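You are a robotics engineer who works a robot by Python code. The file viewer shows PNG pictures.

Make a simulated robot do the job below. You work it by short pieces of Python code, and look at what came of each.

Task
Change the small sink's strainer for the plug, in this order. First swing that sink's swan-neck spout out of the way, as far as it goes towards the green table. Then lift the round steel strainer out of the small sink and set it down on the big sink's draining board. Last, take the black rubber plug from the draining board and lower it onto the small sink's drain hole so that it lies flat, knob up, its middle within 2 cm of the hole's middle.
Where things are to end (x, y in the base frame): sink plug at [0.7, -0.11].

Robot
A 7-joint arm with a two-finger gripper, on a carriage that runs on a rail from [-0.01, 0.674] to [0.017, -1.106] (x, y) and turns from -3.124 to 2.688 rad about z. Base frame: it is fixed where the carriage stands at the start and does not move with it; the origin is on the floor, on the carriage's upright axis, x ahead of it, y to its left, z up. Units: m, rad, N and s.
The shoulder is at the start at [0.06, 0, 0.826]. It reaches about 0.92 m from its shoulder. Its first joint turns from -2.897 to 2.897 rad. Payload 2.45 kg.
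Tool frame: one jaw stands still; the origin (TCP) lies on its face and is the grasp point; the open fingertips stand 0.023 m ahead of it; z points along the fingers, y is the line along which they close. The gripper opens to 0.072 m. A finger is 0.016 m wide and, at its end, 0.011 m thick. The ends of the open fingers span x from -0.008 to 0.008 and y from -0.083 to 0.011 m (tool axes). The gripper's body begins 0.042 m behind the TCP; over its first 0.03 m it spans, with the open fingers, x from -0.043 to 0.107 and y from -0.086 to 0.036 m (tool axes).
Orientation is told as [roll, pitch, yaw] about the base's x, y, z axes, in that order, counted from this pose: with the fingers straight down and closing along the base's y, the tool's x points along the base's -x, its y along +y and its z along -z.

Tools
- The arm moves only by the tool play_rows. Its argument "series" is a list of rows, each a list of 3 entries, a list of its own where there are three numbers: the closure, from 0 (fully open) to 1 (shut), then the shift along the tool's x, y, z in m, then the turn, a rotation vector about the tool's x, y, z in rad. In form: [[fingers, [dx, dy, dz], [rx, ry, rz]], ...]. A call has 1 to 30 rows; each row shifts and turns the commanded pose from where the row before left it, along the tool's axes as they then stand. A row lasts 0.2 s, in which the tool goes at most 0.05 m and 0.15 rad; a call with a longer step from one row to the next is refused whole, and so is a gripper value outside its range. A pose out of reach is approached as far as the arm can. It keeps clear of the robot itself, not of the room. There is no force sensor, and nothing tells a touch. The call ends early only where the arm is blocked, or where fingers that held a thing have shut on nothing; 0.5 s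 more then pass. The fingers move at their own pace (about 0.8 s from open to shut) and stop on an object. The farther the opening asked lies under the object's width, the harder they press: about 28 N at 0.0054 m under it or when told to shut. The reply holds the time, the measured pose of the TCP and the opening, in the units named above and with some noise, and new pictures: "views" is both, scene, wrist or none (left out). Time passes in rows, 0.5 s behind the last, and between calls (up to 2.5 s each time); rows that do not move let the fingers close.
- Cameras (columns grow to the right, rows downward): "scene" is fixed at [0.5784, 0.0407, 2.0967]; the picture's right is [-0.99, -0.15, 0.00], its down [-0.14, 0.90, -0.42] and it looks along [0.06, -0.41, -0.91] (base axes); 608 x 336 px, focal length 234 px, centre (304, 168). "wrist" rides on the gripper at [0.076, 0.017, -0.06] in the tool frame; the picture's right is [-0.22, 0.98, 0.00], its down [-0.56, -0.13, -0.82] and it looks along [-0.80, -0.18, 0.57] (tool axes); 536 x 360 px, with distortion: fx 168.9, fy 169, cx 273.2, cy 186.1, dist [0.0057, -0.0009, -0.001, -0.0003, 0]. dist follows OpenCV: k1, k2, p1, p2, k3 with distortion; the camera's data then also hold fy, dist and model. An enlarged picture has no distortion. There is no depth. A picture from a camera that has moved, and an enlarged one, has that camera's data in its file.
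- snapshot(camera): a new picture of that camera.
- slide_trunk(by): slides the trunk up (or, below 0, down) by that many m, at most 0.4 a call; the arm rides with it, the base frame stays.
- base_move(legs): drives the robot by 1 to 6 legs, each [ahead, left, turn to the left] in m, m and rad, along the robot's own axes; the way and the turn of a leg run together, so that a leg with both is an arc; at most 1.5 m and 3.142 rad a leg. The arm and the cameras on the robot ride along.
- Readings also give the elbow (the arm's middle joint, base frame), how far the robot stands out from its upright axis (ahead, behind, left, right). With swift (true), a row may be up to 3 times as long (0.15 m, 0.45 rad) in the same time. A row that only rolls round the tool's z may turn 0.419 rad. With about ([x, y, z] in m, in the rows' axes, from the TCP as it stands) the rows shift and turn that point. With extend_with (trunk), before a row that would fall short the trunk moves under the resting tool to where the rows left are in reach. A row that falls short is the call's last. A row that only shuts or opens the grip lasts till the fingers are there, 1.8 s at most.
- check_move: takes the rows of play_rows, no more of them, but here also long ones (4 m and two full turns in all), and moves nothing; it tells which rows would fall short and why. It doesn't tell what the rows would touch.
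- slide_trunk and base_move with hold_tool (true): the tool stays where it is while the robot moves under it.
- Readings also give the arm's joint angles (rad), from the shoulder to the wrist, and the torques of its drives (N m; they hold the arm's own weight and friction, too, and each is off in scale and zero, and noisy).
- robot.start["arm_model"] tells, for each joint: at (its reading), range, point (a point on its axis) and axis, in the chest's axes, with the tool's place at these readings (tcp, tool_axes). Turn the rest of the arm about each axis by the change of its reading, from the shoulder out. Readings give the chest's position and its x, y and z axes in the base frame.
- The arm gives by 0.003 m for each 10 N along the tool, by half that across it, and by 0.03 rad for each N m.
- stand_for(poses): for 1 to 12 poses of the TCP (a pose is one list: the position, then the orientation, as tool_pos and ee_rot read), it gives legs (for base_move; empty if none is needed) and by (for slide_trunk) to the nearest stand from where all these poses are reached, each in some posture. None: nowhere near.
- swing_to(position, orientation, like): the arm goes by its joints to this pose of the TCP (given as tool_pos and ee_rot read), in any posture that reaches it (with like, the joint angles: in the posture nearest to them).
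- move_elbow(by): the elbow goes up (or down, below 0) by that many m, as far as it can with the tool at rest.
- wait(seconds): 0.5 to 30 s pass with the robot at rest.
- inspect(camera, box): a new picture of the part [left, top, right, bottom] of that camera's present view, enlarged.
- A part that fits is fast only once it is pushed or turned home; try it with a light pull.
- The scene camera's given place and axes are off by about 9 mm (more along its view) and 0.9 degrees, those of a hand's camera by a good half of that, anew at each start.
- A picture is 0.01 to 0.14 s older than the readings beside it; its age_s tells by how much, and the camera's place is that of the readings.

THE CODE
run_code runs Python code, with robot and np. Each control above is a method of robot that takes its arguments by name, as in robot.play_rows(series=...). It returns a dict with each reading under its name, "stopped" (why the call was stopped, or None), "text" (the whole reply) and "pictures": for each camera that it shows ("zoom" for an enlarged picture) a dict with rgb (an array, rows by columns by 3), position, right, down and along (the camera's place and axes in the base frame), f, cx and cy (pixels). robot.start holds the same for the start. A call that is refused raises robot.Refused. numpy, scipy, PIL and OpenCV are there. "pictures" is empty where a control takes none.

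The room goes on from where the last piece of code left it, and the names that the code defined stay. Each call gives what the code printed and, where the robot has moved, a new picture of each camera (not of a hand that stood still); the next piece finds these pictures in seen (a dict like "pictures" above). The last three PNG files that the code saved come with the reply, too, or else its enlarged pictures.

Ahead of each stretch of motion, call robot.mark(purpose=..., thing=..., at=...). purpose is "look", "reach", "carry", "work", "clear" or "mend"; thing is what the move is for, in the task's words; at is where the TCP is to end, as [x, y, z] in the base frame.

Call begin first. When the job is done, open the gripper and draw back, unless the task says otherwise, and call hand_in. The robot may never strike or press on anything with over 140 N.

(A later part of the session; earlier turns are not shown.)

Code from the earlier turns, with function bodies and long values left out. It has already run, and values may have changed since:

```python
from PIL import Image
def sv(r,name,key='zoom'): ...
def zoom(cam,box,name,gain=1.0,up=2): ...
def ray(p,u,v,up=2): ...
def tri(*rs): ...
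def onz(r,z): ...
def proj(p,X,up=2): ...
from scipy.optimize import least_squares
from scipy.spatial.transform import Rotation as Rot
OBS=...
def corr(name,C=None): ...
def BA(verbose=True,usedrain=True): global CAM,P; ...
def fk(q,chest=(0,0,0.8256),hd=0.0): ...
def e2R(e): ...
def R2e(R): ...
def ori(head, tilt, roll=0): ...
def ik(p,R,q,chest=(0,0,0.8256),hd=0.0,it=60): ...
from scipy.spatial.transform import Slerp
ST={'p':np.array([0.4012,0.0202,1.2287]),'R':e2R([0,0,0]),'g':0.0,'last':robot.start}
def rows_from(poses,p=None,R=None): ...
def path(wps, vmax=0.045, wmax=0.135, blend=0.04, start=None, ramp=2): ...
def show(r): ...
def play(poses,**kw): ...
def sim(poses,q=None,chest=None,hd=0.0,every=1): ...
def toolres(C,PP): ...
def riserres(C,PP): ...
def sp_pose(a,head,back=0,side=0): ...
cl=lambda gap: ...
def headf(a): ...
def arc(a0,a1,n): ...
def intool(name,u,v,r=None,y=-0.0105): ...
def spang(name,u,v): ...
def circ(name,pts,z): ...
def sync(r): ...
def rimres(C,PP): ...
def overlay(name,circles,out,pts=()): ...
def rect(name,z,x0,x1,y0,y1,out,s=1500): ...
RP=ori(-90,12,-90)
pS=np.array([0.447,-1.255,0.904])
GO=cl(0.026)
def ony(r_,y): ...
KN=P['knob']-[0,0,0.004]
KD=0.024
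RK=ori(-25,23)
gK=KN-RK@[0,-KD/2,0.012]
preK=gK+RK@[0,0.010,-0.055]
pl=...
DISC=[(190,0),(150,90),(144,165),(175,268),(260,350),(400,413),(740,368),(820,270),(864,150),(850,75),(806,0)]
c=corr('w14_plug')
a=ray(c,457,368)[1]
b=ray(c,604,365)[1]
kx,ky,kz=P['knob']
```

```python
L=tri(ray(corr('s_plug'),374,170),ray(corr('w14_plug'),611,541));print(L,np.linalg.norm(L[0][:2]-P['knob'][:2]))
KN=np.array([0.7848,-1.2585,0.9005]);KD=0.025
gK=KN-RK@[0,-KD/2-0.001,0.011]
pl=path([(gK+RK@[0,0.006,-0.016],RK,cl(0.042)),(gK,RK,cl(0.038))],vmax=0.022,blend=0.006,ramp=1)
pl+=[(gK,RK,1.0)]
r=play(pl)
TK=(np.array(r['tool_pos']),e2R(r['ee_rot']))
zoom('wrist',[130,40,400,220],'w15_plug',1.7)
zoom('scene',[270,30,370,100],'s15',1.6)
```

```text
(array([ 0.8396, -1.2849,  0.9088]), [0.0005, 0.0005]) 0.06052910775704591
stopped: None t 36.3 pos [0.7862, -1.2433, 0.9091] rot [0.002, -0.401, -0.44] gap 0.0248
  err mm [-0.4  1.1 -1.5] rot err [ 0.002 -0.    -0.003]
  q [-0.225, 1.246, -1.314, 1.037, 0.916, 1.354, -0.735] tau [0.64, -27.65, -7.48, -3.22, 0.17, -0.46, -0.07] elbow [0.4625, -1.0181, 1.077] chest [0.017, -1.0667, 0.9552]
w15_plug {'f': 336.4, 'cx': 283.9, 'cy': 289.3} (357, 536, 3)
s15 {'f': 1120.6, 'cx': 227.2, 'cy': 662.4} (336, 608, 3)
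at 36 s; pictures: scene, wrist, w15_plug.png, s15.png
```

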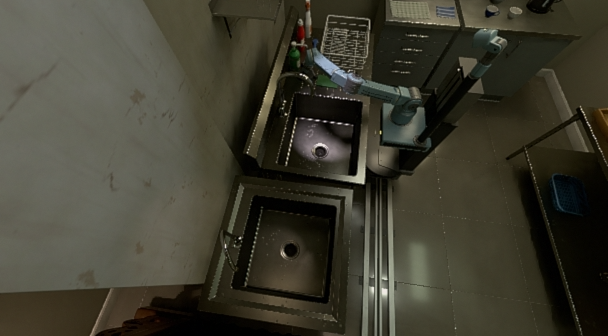

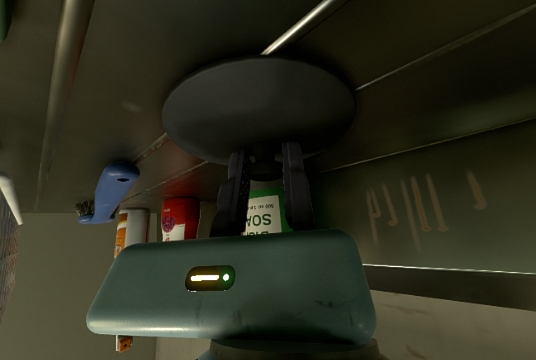

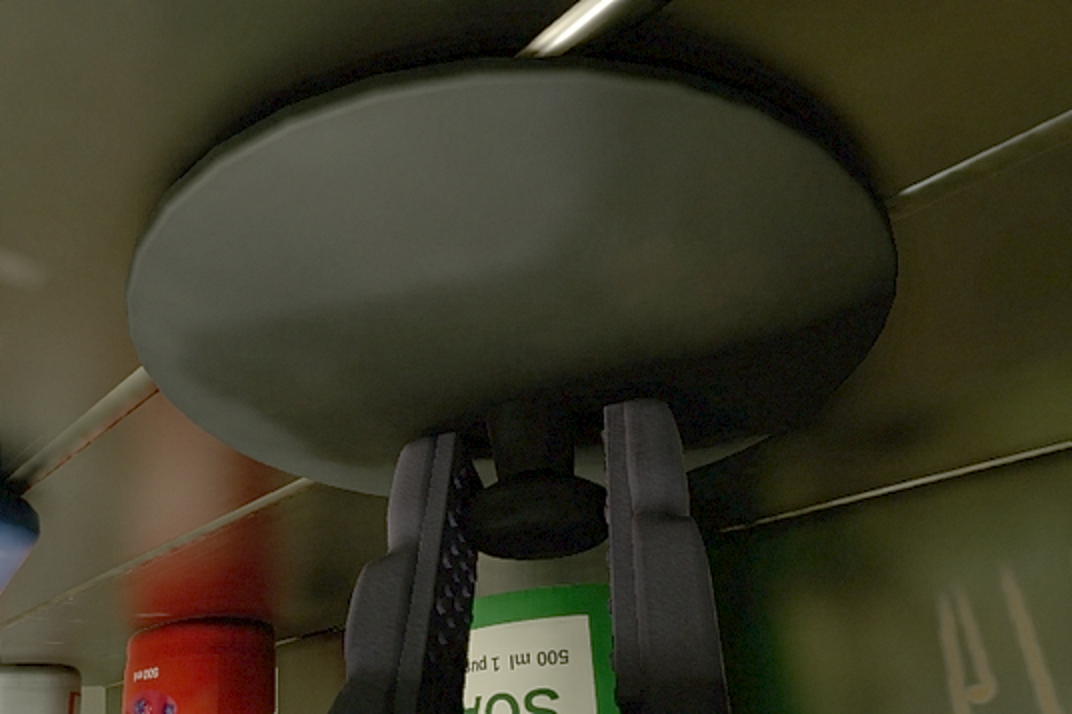

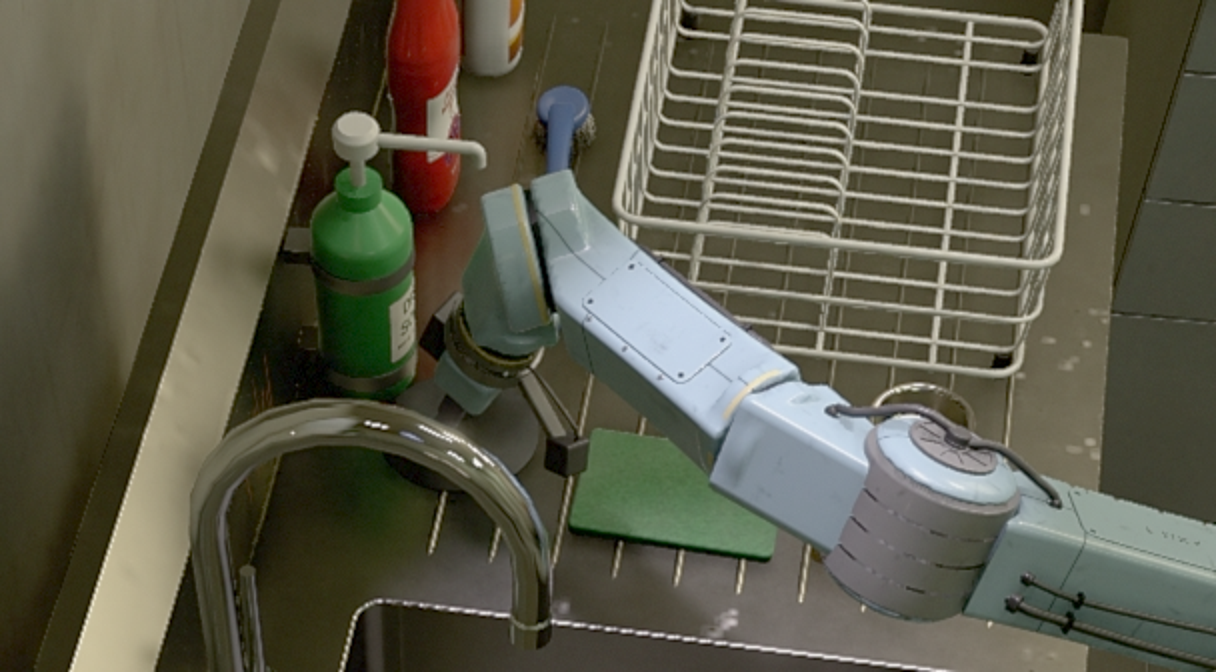

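```python
OFFK=TK[1].T@(np.array([0.7853,-1.2572,0.8757])-TK[0]);print(OFFK)
away=np.array([-0.88,0.47,0])
pl=[(gK+away*0.005+[0,0,0.004],RK,1),(gK+away*0.015+[0,0,0.015],RK,1),(gK+away*0.032+[0,0,0.036],RK,1)]
trav=np.array([0.56,-1.15,0.985])
pl+=path([(gK+away*0.07+[0,0,0.062],RK,1),(trav,RK,1)],start=pl[-1],ramp=1)
q=sim(pl)
DR=np.array([0.7008,-0.1055,0.511])
pD=DR-RK@OFFK
pl2=path([(np.array([0.66,-0.105,0.88]),RK,1),(pD+[0,0,0.05],RK,1),(pD,RK,1)],start=(trav+[-0.015,1.0,0],RK,1))
sim(pl2,q,(0.001,-0.068,0.955))
```

```text
[ 0.0083 -0.013   0.0327]
0 [ 0.782 -1.242  0.915] q [-0.24  1.23 -1.32  1.06  0.91  1.35 -0.75] e 0.0 elb [ 0.46 -1.01  1.08] wr [ 0.72 -1.21  1.08]
1 [ 0.773 -1.237  0.926] q [-0.27  1.2  -1.32  1.11  0.9   1.36 -0.77] e 0.0 elb [ 0.46 -1.    1.09] wr [ 0.71 -1.21  1.09]
2 [ 0.758 -1.229  0.947] q [-0.31  1.16 -1.34  1.18  0.87  1.37 -0.8 ] e 0.0 elb [ 0.45 -0.99  1.11] wr [ 0.69 -1.2   1.11]
3 [ 0.742 -1.221  0.959] q [-0.36  1.12 -1.35  1.26  0.86  1.36 -0.83] e 0.0 elb [ 0.44 -0.97  1.12] wr [ 0.68 -1.19  1.13]
4 [ 0.705 -1.204  0.973] q [-0.46  1.05 -1.38  1.43  0.85  1.32 -0.88] e 0.0 elb [ 0.41 -0.94  1.15] wr [ 0.64 -1.17  1.14]
5 [ 0.664 -1.189  0.977] q [-0.57  0.99 -1.42  1.61  0.86  1.27 -0.94] e 0.0 elb [ 0.39 -0.91  1.17] wr [ 0.6  -1.16  1.14]
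6 [ 0.622 -1.173  0.98 ] q [-0.68  0.94 -1.46  1.78  0.87  1.21 -0.99] e 0.0 elb [ 0.36 -0.89  1.19] wr [ 0.56 -1.14  1.15]
7 [ 0.581 -1.158  0.983] q [-0.79  0.89 -1.52  1.92  0.87  1.16 -1.02] e 0.0 elb [ 0.33 -0.87  1.21] wr [ 0.52 -1.13  1.15]
8 [ 0.56  -1.15   0.985] q [-0.85  0.86 -1.56  1.99  0.87  1.14 -1.04] e 0.0 elb [ 0.31 -0.86  1.22] wr [ 0.5  -1.12  1.15]
0 [ 0.555 -0.146  0.976] q [-0.84  0.89 -1.54  1.97  0.9   1.14 -1.02] e 0.0 elb [0.3  0.14 1.21] wr [ 0.49 -0.12  1.14]
1 [ 0.575 -0.138  0.958] q [-0.81  0.94 -1.49  1.93  0.94  1.14 -1.  ] e 0.0 elb [0.32 0.14 1.19] wr [ 0.51 -0.11  1.13]
2 [ 0.604 -0.127  0.931] q [-0.78  1.01 -1.44  1.87  1.    1.14 -0.96] e 0.0 elb [0.34 0.15 1.17] wr [ 0.54 -0.1   1.1 ]
3 [ 0.634 -0.115  0.904] q [-0.74  1.09 -1.39  1.78  1.04  1.14 -0.91] e 0.0 elb [0.35 0.15 1.14] wr [ 0.57 -0.09  1.07]
4 [ 0.656 -0.107  0.872] q [-0.72  1.16 -1.35  1.72  1.1   1.12 -0.87] e 0.0 elb [0.37 0.15 1.11] wr [ 0.59 -0.08  1.04]
5 [ 0.667 -0.103  0.834] q [-0.7   1.23 -1.31  1.7   1.18  1.09 -0.87] e 0.0 elb [0.38 0.15 1.08] wr [ 0.6  -0.07  1.  ]
6 [ 0.673 -0.101  0.793] q [-0.68  1.3  -1.26  1.68  1.27  1.05 -0.87] e 0.0 elb [0.39 0.15 1.05] wr [ 0.61 -0.07  0.96]
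7 [ 0.679 -0.099  0.751] q [-0.67  1.37 -1.23  1.65  1.35  1.02 -0.87] e 0.0 elb [0.4  0.15 1.02] wr [ 0.61 -0.07  0.92]
8 [ 0.685 -0.097  0.71 ] q [-0.65  1.44 -1.19  1.61  1.42  0.98 -0.86] e 0.0 elb [0.4  0.15 0.99] wr [ 0.62 -0.07  0.88]
9 [ 0.691 -0.095  0.669] q [-0.63  1.52 -1.16  1.55  1.49  0.95 -0.84] e 0.0 elb [0.41 0.14 0.96] wr [ 0.63 -0.07  0.84]
10 [ 0.697 -0.093  0.627] q [-0.61  1.59 -1.14  1.48  1.55  0.91 -0.81] e 0.0 elb [0.41 0.14 0.93] wr [ 0.63 -0.06  0.79]
11 [ 0.701 -0.092  0.586] q [-0.59  1.67 -1.12  1.4   1.59  0.87 -0.77] e 0.0 elb [0.41 0.13 0.9 ] wr [ 0.64 -0.06  0.75]
12 [ 0.702 -0.092  0.558] q [-0.58  1.72 -1.11  1.35  1.63  0.85 -0.74] e 0.0 elb [0.41 0.12 0.88] wr [ 0.64 -0.06  0.73]
13 [ 0.702 -0.092  0.544] q [-0.57  1.75 -1.1   1.32  1.64  0.83 -0.73] e 0.0 elb [0.41 0.12 0.87] wr [ 0.64 -0.06  0.71]
at 36 s; pictures: none, as the robot has not moved
```

```python
robot.mark(purpose='carry',thing="black rubber plug",at=[float(a) for a in pD])
r=play(pl)
zoom('wrist',[130,40,400,220],'w16_plug',1.7)
zoom('scene',[270,30,390,110],'s16',1.6)
print(r['stands out'])
```

```text
stopped: None t 38.6 pos [0.5596, -1.1512, 0.9851] rot [0.002, -0.4, -0.439] gap 0.0248
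  err mm [-0.4 -1.2  0.1] rot err [ 0.002  0.001 -0.002]
  q [-0.846, 0.874, -1.566, 1.998, 0.881, 1.155, -1.051] tau [1.33, -16.28, -7.69, -5.34, 0.07, -0.28, -0.09] elbow [0.3127, -0.8572, 1.2155] chest [0.0183, -1.0667, 0.9568]
w16_plug {'f': 336.4, 'cx': 283.9, 'cy': 289.3} (357, 536, 3)
s16 {'f': 980.5, 'cx': 194.8, 'cy': 579.6} (336, 608, 3)
[0.568, 0.228, 1.952, 0.251]
at 39 s; pictures: scene, wrist, w16_plug.png, s16.png
```

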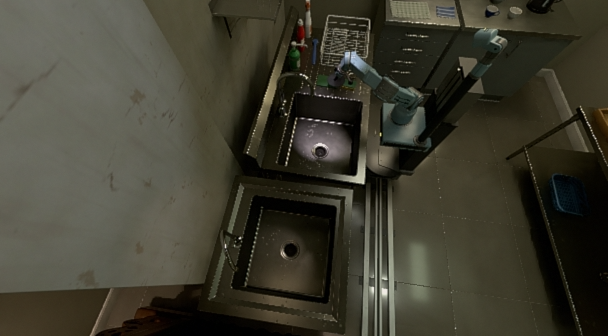

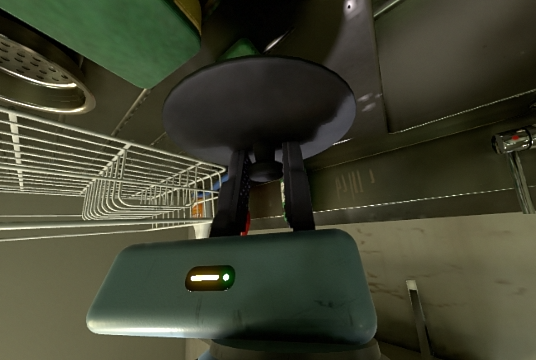

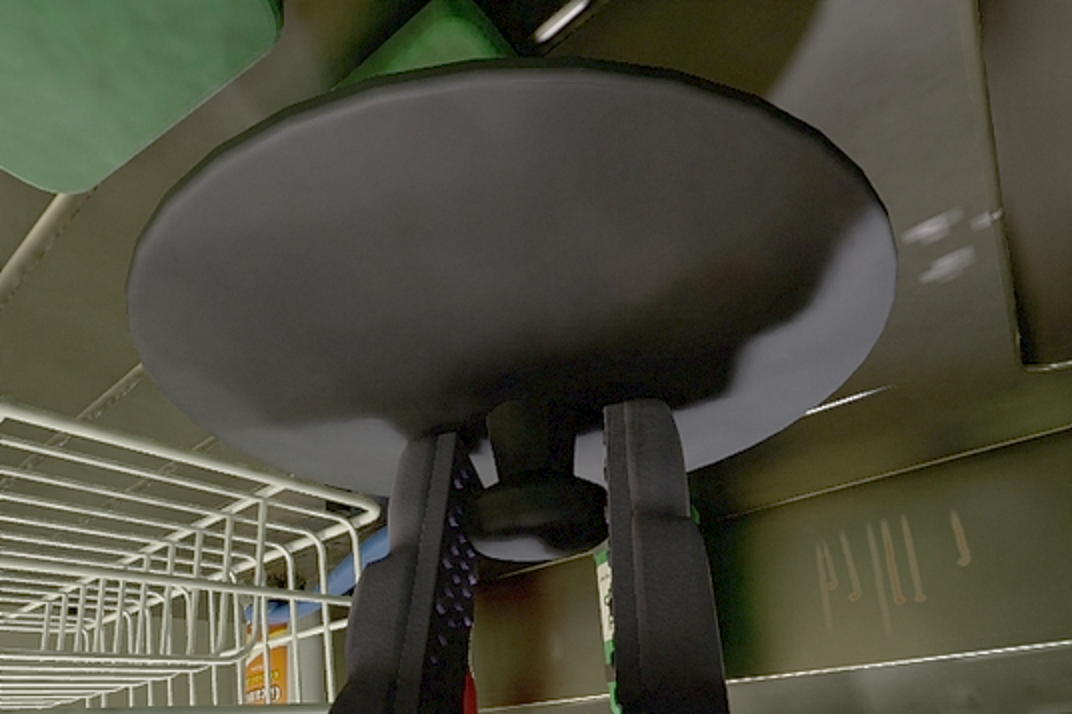

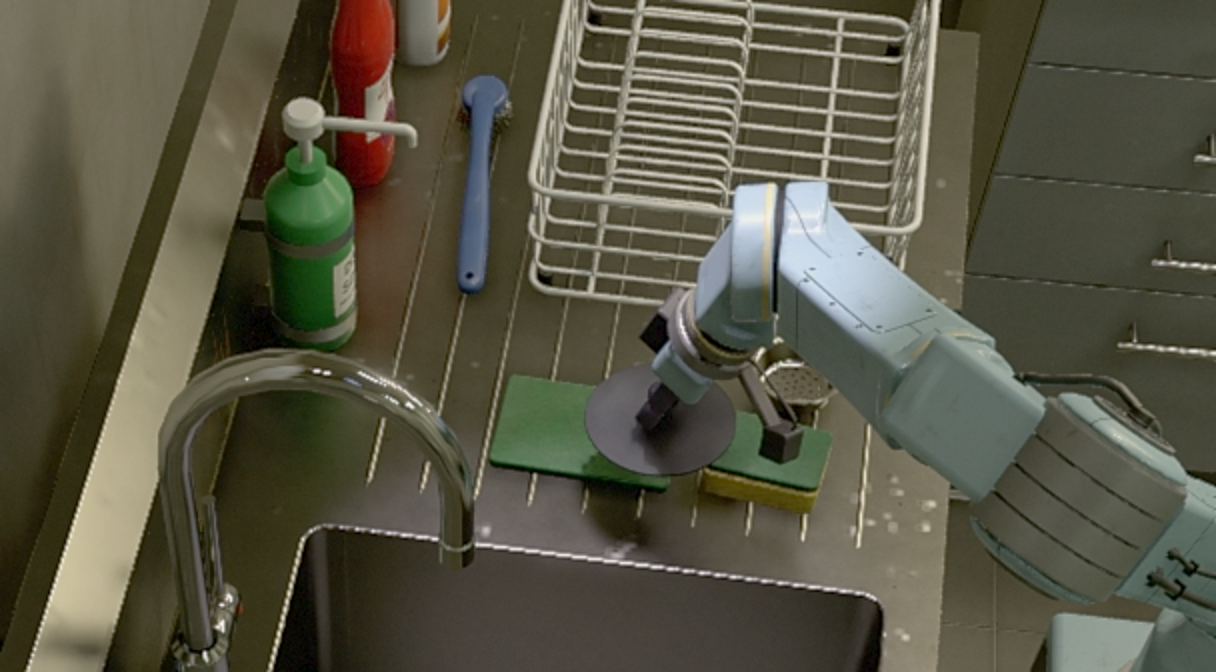

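```python
r=robot.base_move(legs=[[-0.0132,1.0,0.0]]);sync(r);show(r);print(r['robot x, y, heading'])
pa=np.array(r['tool_pos'])
r=robot.move_elbow(by=0.08);show(r)
ST['p']=(pa+np.array(r['tool_pos']))/2
pl=path([(np.array([0.66,-0.105,0.88]),RK,1),(pD+[0,0,0.10],RK,1),(pD+[0,0,0.045],RK,1)])
sim(pl+[(pD,RK,1)]);print(robot.check_move(series=rows_from(pl))['text'])
```

```text
stopped: None t 43.9 pos [0.5419, -0.1619, 0.9858] rot [0.002, -0.4, -0.456] gap 0.0248
  err mm [0. 0. 0.] rot err [0. 0. 0.]
  q [-0.846, 0.874, -1.566, 1.997, 0.881, 1.155, -1.049] tau [1.18, -17.1, -7.6, -5.51, 0.08, -0.26, -0.15] elbow [0.2992, 0.1338, 1.2172] chest [0.0012, -0.0682, 0.9564]
[-0.0003, -0.0703, -0.017]
stopped: None t 45.1 pos [0.5415, -0.1618, 0.9863] rot [0.002, -0.4, -0.456] gap 0.0248
  err mm [-0.4  0.1  0.5] rot err [0. 0. 0.]
  q [-0.761, 0.56, -1.218, 1.997, 0.627, 0.761, -0.651] tau [0.64, -13.37, -5.02, -6.43, 0.03, -0.35, -0.14] elbow [0.2513, 0.0564, 1.2928] chest [0.0008, -0.0681, 0.9564]
0 [ 0.552 -0.157  0.977] q [-0.72  0.59 -1.19  1.98  0.65  0.76 -0.66] e 0.0 elb [0.26 0.06 1.29] wr [ 0.49 -0.13  1.14]
1 [ 0.571 -0.148  0.96 ] q [-0.69  0.64 -1.14  1.94  0.7   0.75 -0.65] e 0.0 elb [0.28 0.07 1.27] wr [ 0.51 -0.12  1.13]
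2 [ 0.601 -0.133  0.933] q [-0.65  0.73 -1.07  1.87  0.76  0.74 -0.64] e 0.0 elb [0.31 0.08 1.25] wr [ 0.54 -0.1   1.1 ]
3 [ 0.63  -0.119  0.907] q [-0.62  0.81 -1.02  1.79  0.81  0.75 -0.61] e 0.0 elb [0.33 0.08 1.22] wr [ 0.57 -0.09  1.07]
4 [ 0.654 -0.108  0.876] q [-0.59  0.89 -0.98  1.73  0.85  0.74 -0.59] e 0.0 elb [0.35 0.09 1.19] wr [ 0.59 -0.08  1.04]
5 [ 0.667 -0.103  0.839] q [-0.56  0.96 -0.92  1.69  0.93  0.69 -0.6 ] e 0.0 elb [0.37 0.09 1.17] wr [ 0.6  -0.07  1.01]
6 [ 0.675 -0.1    0.797] q [-0.52  1.03 -0.86  1.67  1.02  0.63 -0.62] e 0.0 elb [0.39 0.09 1.14] wr [ 0.61 -0.07  0.96]
7 [ 0.682 -0.098  0.756] q [-0.49  1.1  -0.8   1.64  1.1   0.57 -0.64] e 0.0 elb [0.4  0.08 1.12] wr [ 0.62 -0.07  0.92]
8 [ 0.689 -0.096  0.715] q [-0.46  1.17 -0.75  1.59  1.17  0.52 -0.66] e 0.0 elb [0.42 0.08 1.09] wr [ 0.62 -0.07  0.88]
9 [ 0.696 -0.093  0.673] q [-0.43  1.25 -0.71  1.53  1.23  0.48 -0.66] e 0.0 elb [0.43 0.07 1.06] wr [ 0.63 -0.06  0.84]
10 [ 0.701 -0.092  0.631] q [-0.41  1.33 -0.67  1.46  1.29  0.44 -0.67] e 0.0 elb [0.44 0.07 1.02] wr [ 0.64 -0.06  0.8 ]
11 [ 0.702 -0.092  0.603] q [-0.39  1.39 -0.65  1.42  1.32  0.42 -0.68] e 0.0 elb [0.44 0.06 1.  ] wr [ 0.64 -0.06  0.77]
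12 [ 0.702 -0.092  0.589] q [-0.38  1.41 -0.64  1.4   1.34  0.4  -0.68] e 0.0 elb [0.45 0.06 0.99] wr [ 0.64 -0.06  0.76]
13 [ 0.702 -0.092  0.544] q [-0.36  1.5  -0.61  1.32  1.39  0.37 -0.68] e 0.0 elb [0.45 0.05 0.95] wr [ 0.64 -0.06  0.71]
every row is in reach
at 45 s; pictures: scene, wrist
```

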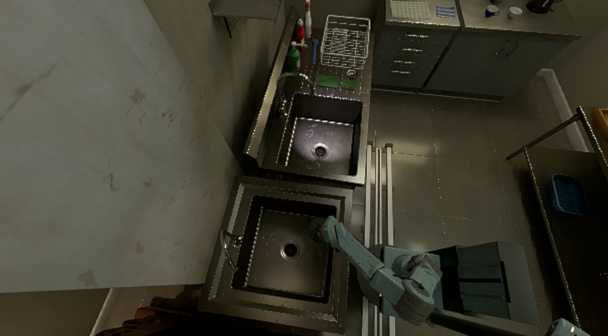

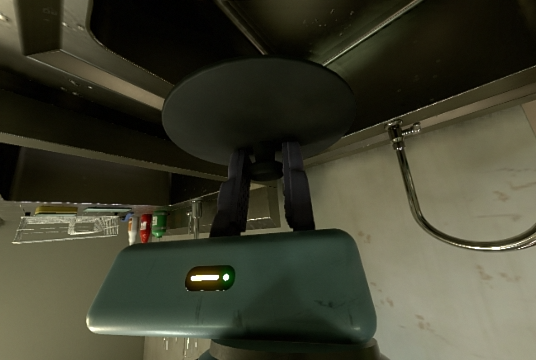

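```python
zoom('wrist',[340,90,460,170],'w17',1.5);print(proj(corr('w17'),P['base']))
FL={'w10_drain':[(315,390),(345,288),(440,198),(580,158),(700,195),(763,310),(720,440),(620,522),(495,554),(380,518)],'w_str':[(241,272),(360,146),(489,272),(370,397),(280,180),(450,365)],'s_str':[(566,203),(793,197),(684,79),(674,324)]}
def fr(c):
    o=[]
    for n,pts in FL.items():
        for u,v in pts:
            a,d=ray(corr(n),u,v);X=a+d*(c[2]-a[2])/d[2];o.append(np.linalg.norm(X[:2]-c[:2])-c[3])
    return o
s=least_squares(fr,[0.7,-0.105,0.51,0.055]);print(s.x,np.round(s.fun*1000,1))
pl=path([(np.array([0.66,-0.105,0.88]),RK,1),(pD+[0,0,0.10],RK,1),(pD+[0,0,0.03],RK,1)])
r=play(pl)
zoom('wrist',[110,0,410,200],'w18_plug',1.7)
zoom('scene',[250,225,340,275],'s18',1.7)
pc=np.array(r['tool_pos'])+e2R(r['ee_rot'])@OFFK;print(pc)
overlay('w18_plug',[(*s.x,'red'),(*(pc+[0,0,0.001]),0.06,'lime')],'ov.png')
overlay('s18',[(*s.x,'red'),(*(pc+[0,0,0.001]),0.06,'lime')],'ov2.png')
Image.open('w17.png').save('w17b.png')
```

```text
w17 {'f': 756.0, 'cx': -297.2, 'cy': 428.0} (357, 536, 3)
(np.float64(469.6023109881702), np.float64(305.26247255639134))
[ 0.7006 -0.1051  0.5146  0.0556] [-0.1  0.4  0.3  0.6  0.5  0.5  0.4 -0.   0.5 -0.1 -0.2  0.2 -0.1  0.3 -1.2 -0.6 -0.9 -1.1  0.9 -0.3]
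stopped: None t 48.2 pos [0.7005, -0.0937, 0.576] rot [0.003, -0.404, -0.441] gap 0.0248
  err mm [-1.2 -2.2  1.6] rot err [ 0.001 -0.004 -0.003]
  q [-0.384, 1.435, -0.613, 1.381, 1.375, 0.374, -0.702] tau [1.34, -27.73, -6.14, -3.72, -0.04, -0.33, -0.08] elbow [0.4505, 0.0545, 0.9832] chest [0.0012, -0.0669, 0.959]
w18_plug {'f': 303.0, 'cx': 291.1, 'cy': 330.7} (357, 536, 3)
s18 {'f': 1568.9, 'cx': 364.5, 'cy': -383.0} (336, 608, 3)
[ 0.6997 -0.1076  0.5426]
at 48 s; pictures: scene, wrist, ov.png, ov2.png, w17b.png
```

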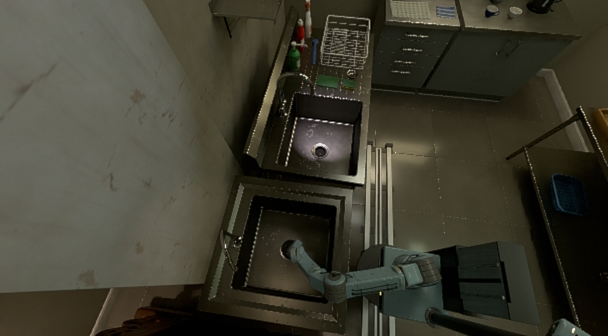

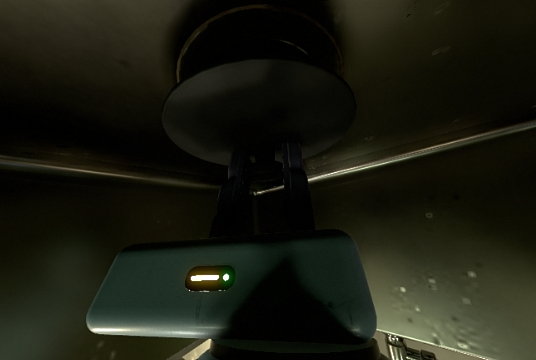

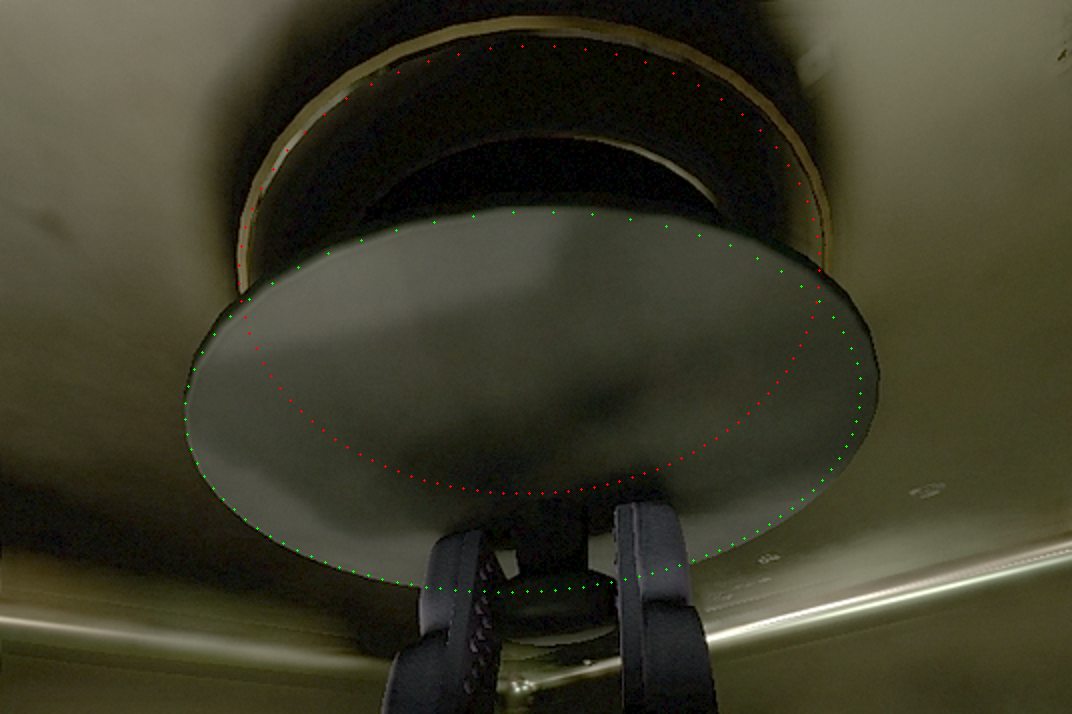

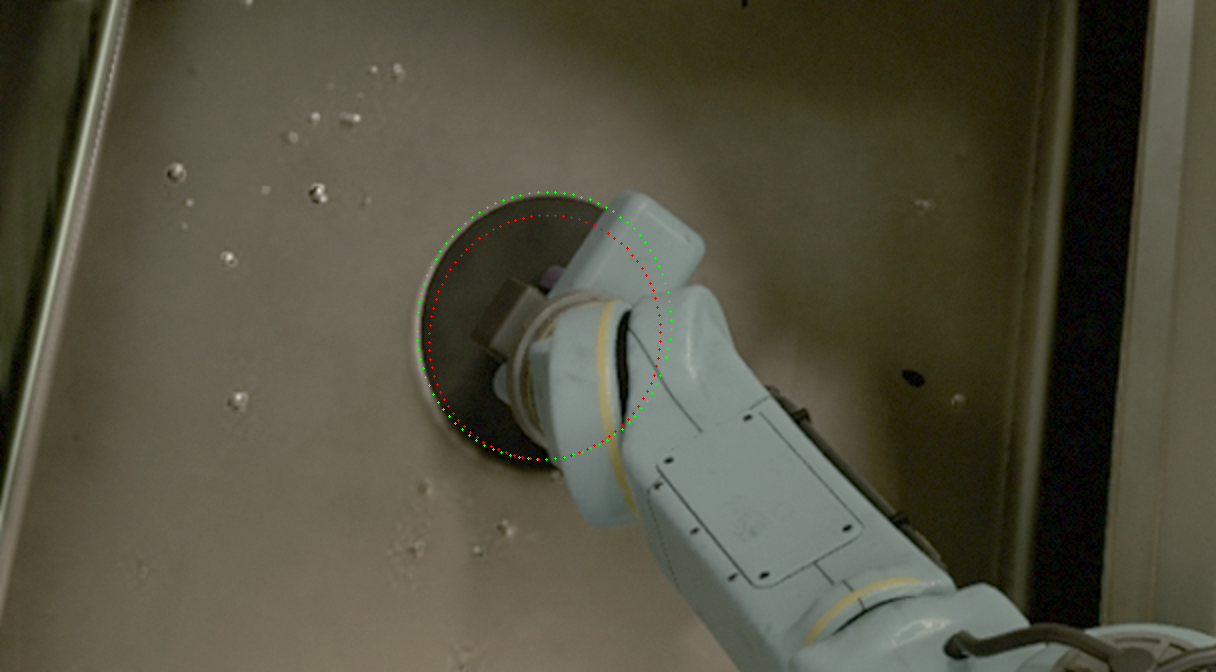

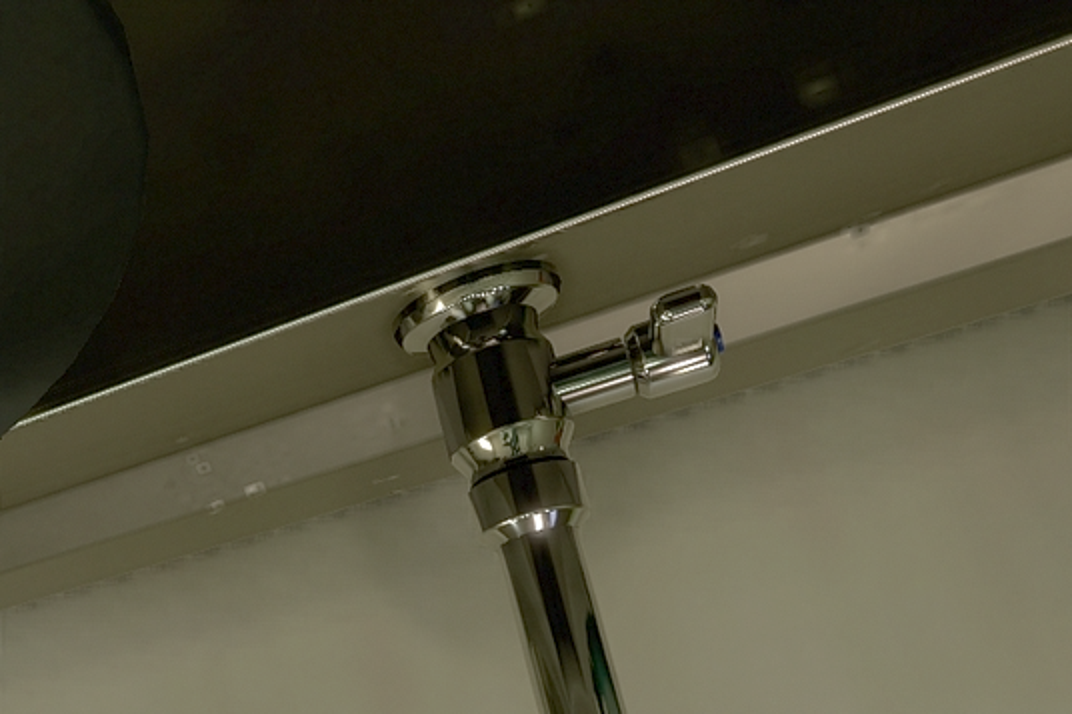

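```python
F18=[(243,285),(245,225),(285,140),(380,62),(520,22),(660,45),(770,110),(820,195),(826,255)]
for z in(0.508,0.511,0.514):print(z,circ('w18_plug',F18,z))
D18=[(185,410),(205,335),(255,288),(815,268),(862,318),(879,380),(835,475),(740,545),(380,580),(260,528),(200,465)]
for z in(0.541,0.5435,0.546):print(z,circ('w18_plug',D18,z))
FL['w18_plug']=F18
s=least_squares(fr,[0.7,-0.105,0.51,0.055]);print(s.x,np.round(s.fun*1000,1))
```

```text
0.508 (array([ 0.7051, -0.1072,  0.0587]), np.float64(0.0002))
0.511 (array([ 0.7022, -0.105 ,  0.0569]), np.float64(0.0002))
0.514 (array([ 0.6993, -0.1028,  0.055 ]), np.float64(0.0003))
0.541 (array([ 0.7041, -0.1094,  0.0639]), np.float64(0.0009))
0.5435 (array([ 0.7004, -0.1065,  0.0613]), np.float64(0.0008))
0.546 (array([ 0.6968, -0.1037,  0.0588]), np.float64(0.0008))
[ 0.7012 -0.1047  0.5127  0.056 ] [-0.1  0.1 -0.3 -0.2 -0.4 -0.1  0.2  0.1  0.9  0.3  0.2 -0.5 -1.   0.5 -1.4 -1.  -1.8 -0.9  1.1 -1.2 -0.   0.2  0.4  0.6  1.1  0.8  1.1  0.9  0.4]
at 48 s; pictures: none, as the robot has not moved
```

```python
pE=ST['p']+[0.0008,0.0012,-0.031]
pl=path([(pE,RK,1)],vmax=0.013,ramp=1)
r=play(pl)
zoom('wrist',[110,0,410,200],'w19_plug',1.8)
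print(np.array(r['tool_pos'])+e2R(r['ee_rot'])@OFFK)
```

```text
stopped: None t 49.5 pos [0.7024, -0.092, 0.547] rot [0.003, -0.405, -0.441] gap 0.0248
  err mm [-0.1 -1.7  3.6] rot err [ 0.001 -0.004 -0.003]
  q [-0.374, 1.503, -0.604, 1.311, 1.377, 0.356, -0.665] tau [1.66, -24.34, -3.97, -2.69, -0.09, -0.12, -0.37] elbow [0.4488, 0.0514, 0.9532] chest [0.001, -0.0669, 0.959]
w19_plug {'f': 303.0, 'cx': 291.1, 'cy': 330.7} (357, 536, 3)
[ 0.7016 -0.1059  0.5136]
at 49 s; pictures: scene, wrist, w19_plug.png
```

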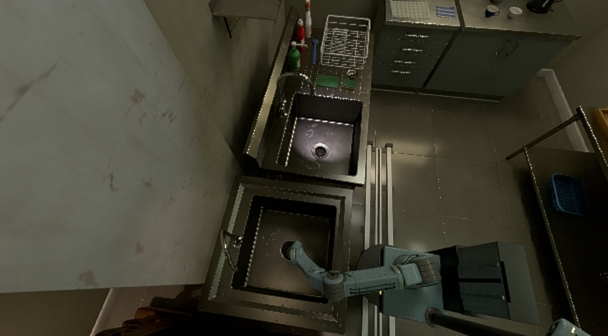

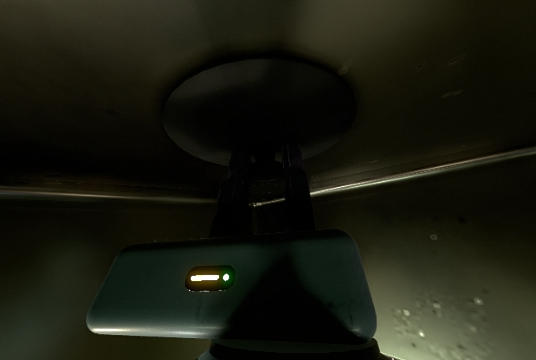

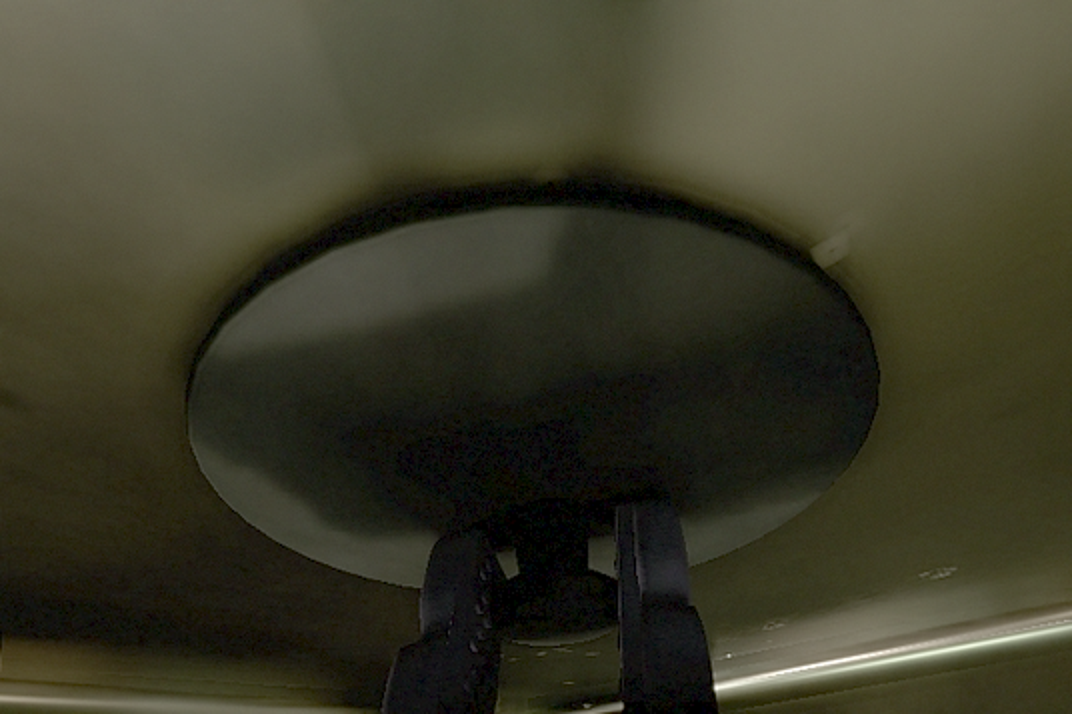

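```python
GO=cl(0.042)
pl=[(pE,RK,GO),(pE+RK@[0,0.005,-0.005],RK,GO)]
end=np.array([0.57,-0.08,0.97])
pl+=path([(pE+RK@[0,0.007,-0.06],RK,cl(0.055)),(np.array([0.64,-0.08,0.87]),RK,0.0),(end,RK,0.0)],start=pl[-1])
robot.mark(purpose='clear',thing="black rubber plug",at=[float(a) for a in end])
r=play(pl)
zoom('scene',[240,225,330,275],'s20',1.7)
overlay('s20',[(*s.x,'red')],'ov.png',[[*s.x[:2],0.5136+0.028]])
zoom('scene',[208,220,308,276],'s20_spout',1.8)
zoom('scene',[245,35,385,112],'s20_board',1.7)
```

```text
stopped: None t 53.2 pos [0.5692, -0.0808, 0.9698] rot [0.001, -0.405, -0.439] gap 0.0721
  err mm [-0.8 -0.8 -0.2] rot err [-0.001 -0.004 -0.002]
  q [-0.888, 0.641, -1.187, 1.946, 0.627, 0.757, -0.475] tau [1.51, -15.51, -5.3, -6.24, -0.03, -0.36, -0.14] elbow [0.2528, 0.1041, 1.2703] chest [0.0012, -0.0669, 0.9587]
s20 {'f': 1568.9, 'cx': 431.7, 'cy': -383.0} (336, 608, 3)
s20_spout {'f': 1400.8, 'cx': 580.0, 'cy': -312.0} (336, 608, 3)
s20_board {'f': 1013.9, 'cx': 256.2, 'cy': 578.4} (336, 608, 3)
at 53 s; pictures: scene, wrist, ov.png, s20_spout.png, s20_board.png
```

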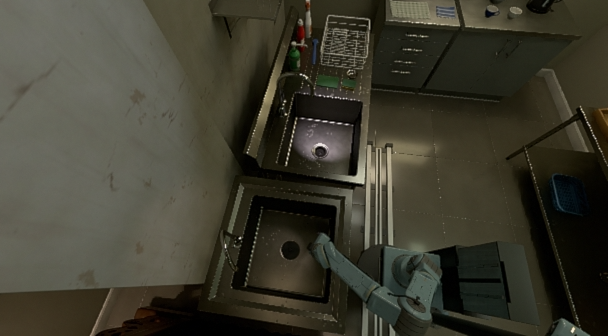

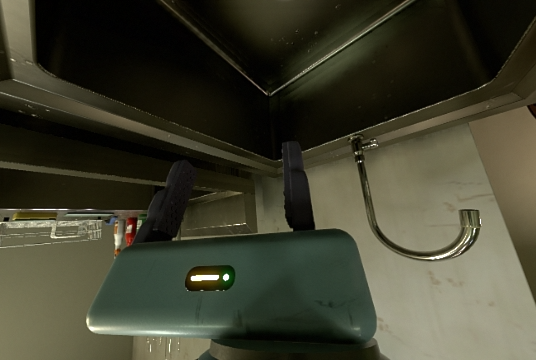

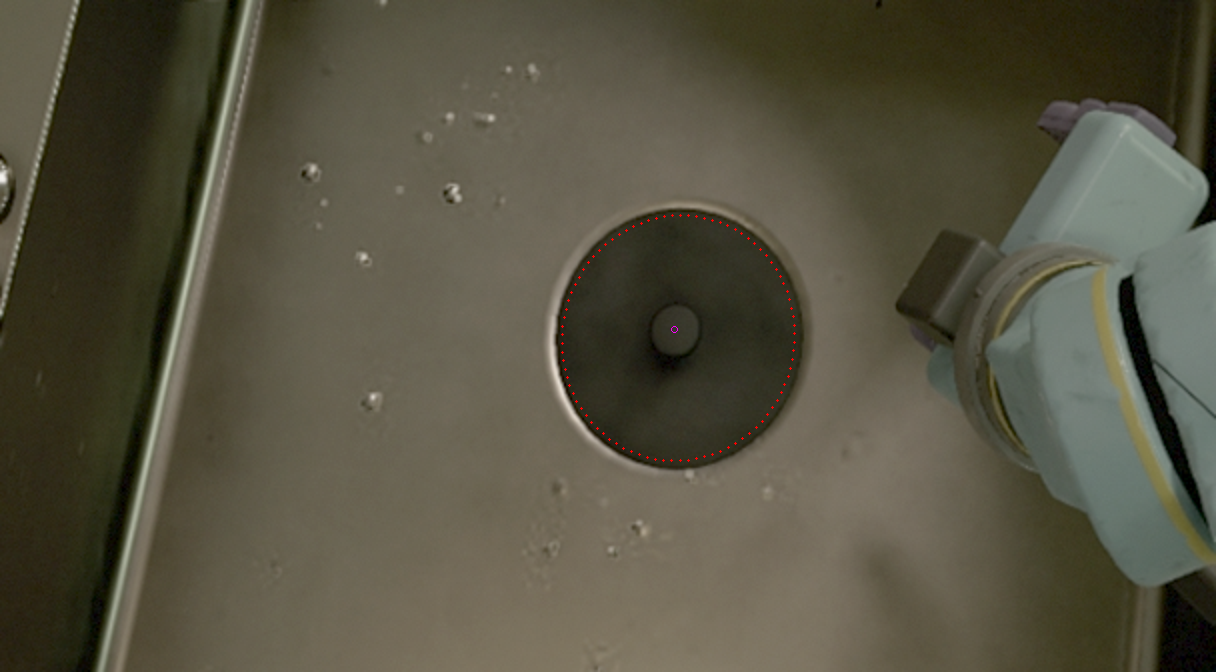

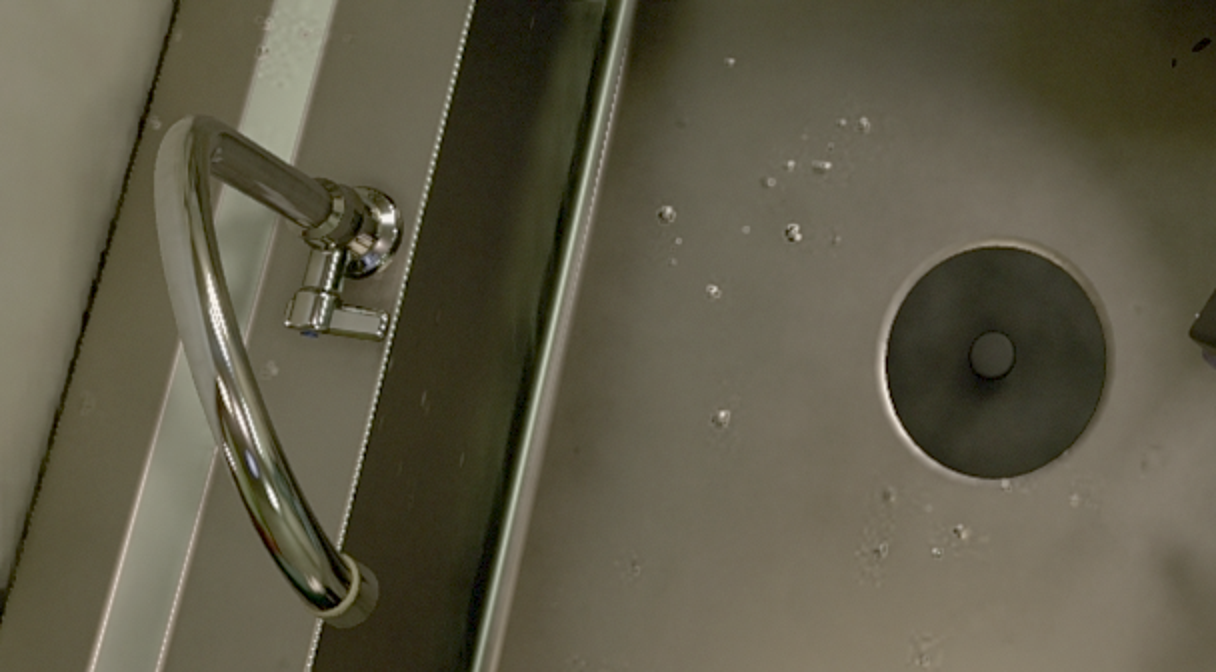

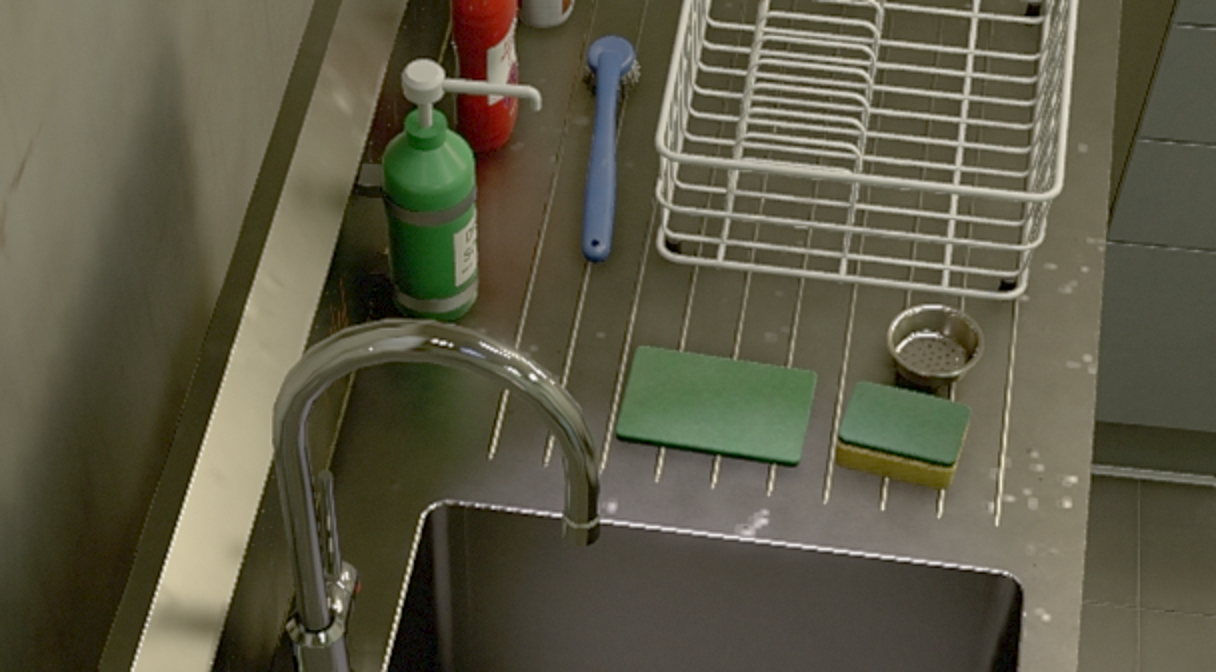

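Request:
hand_in()

```text
Handed in.
```

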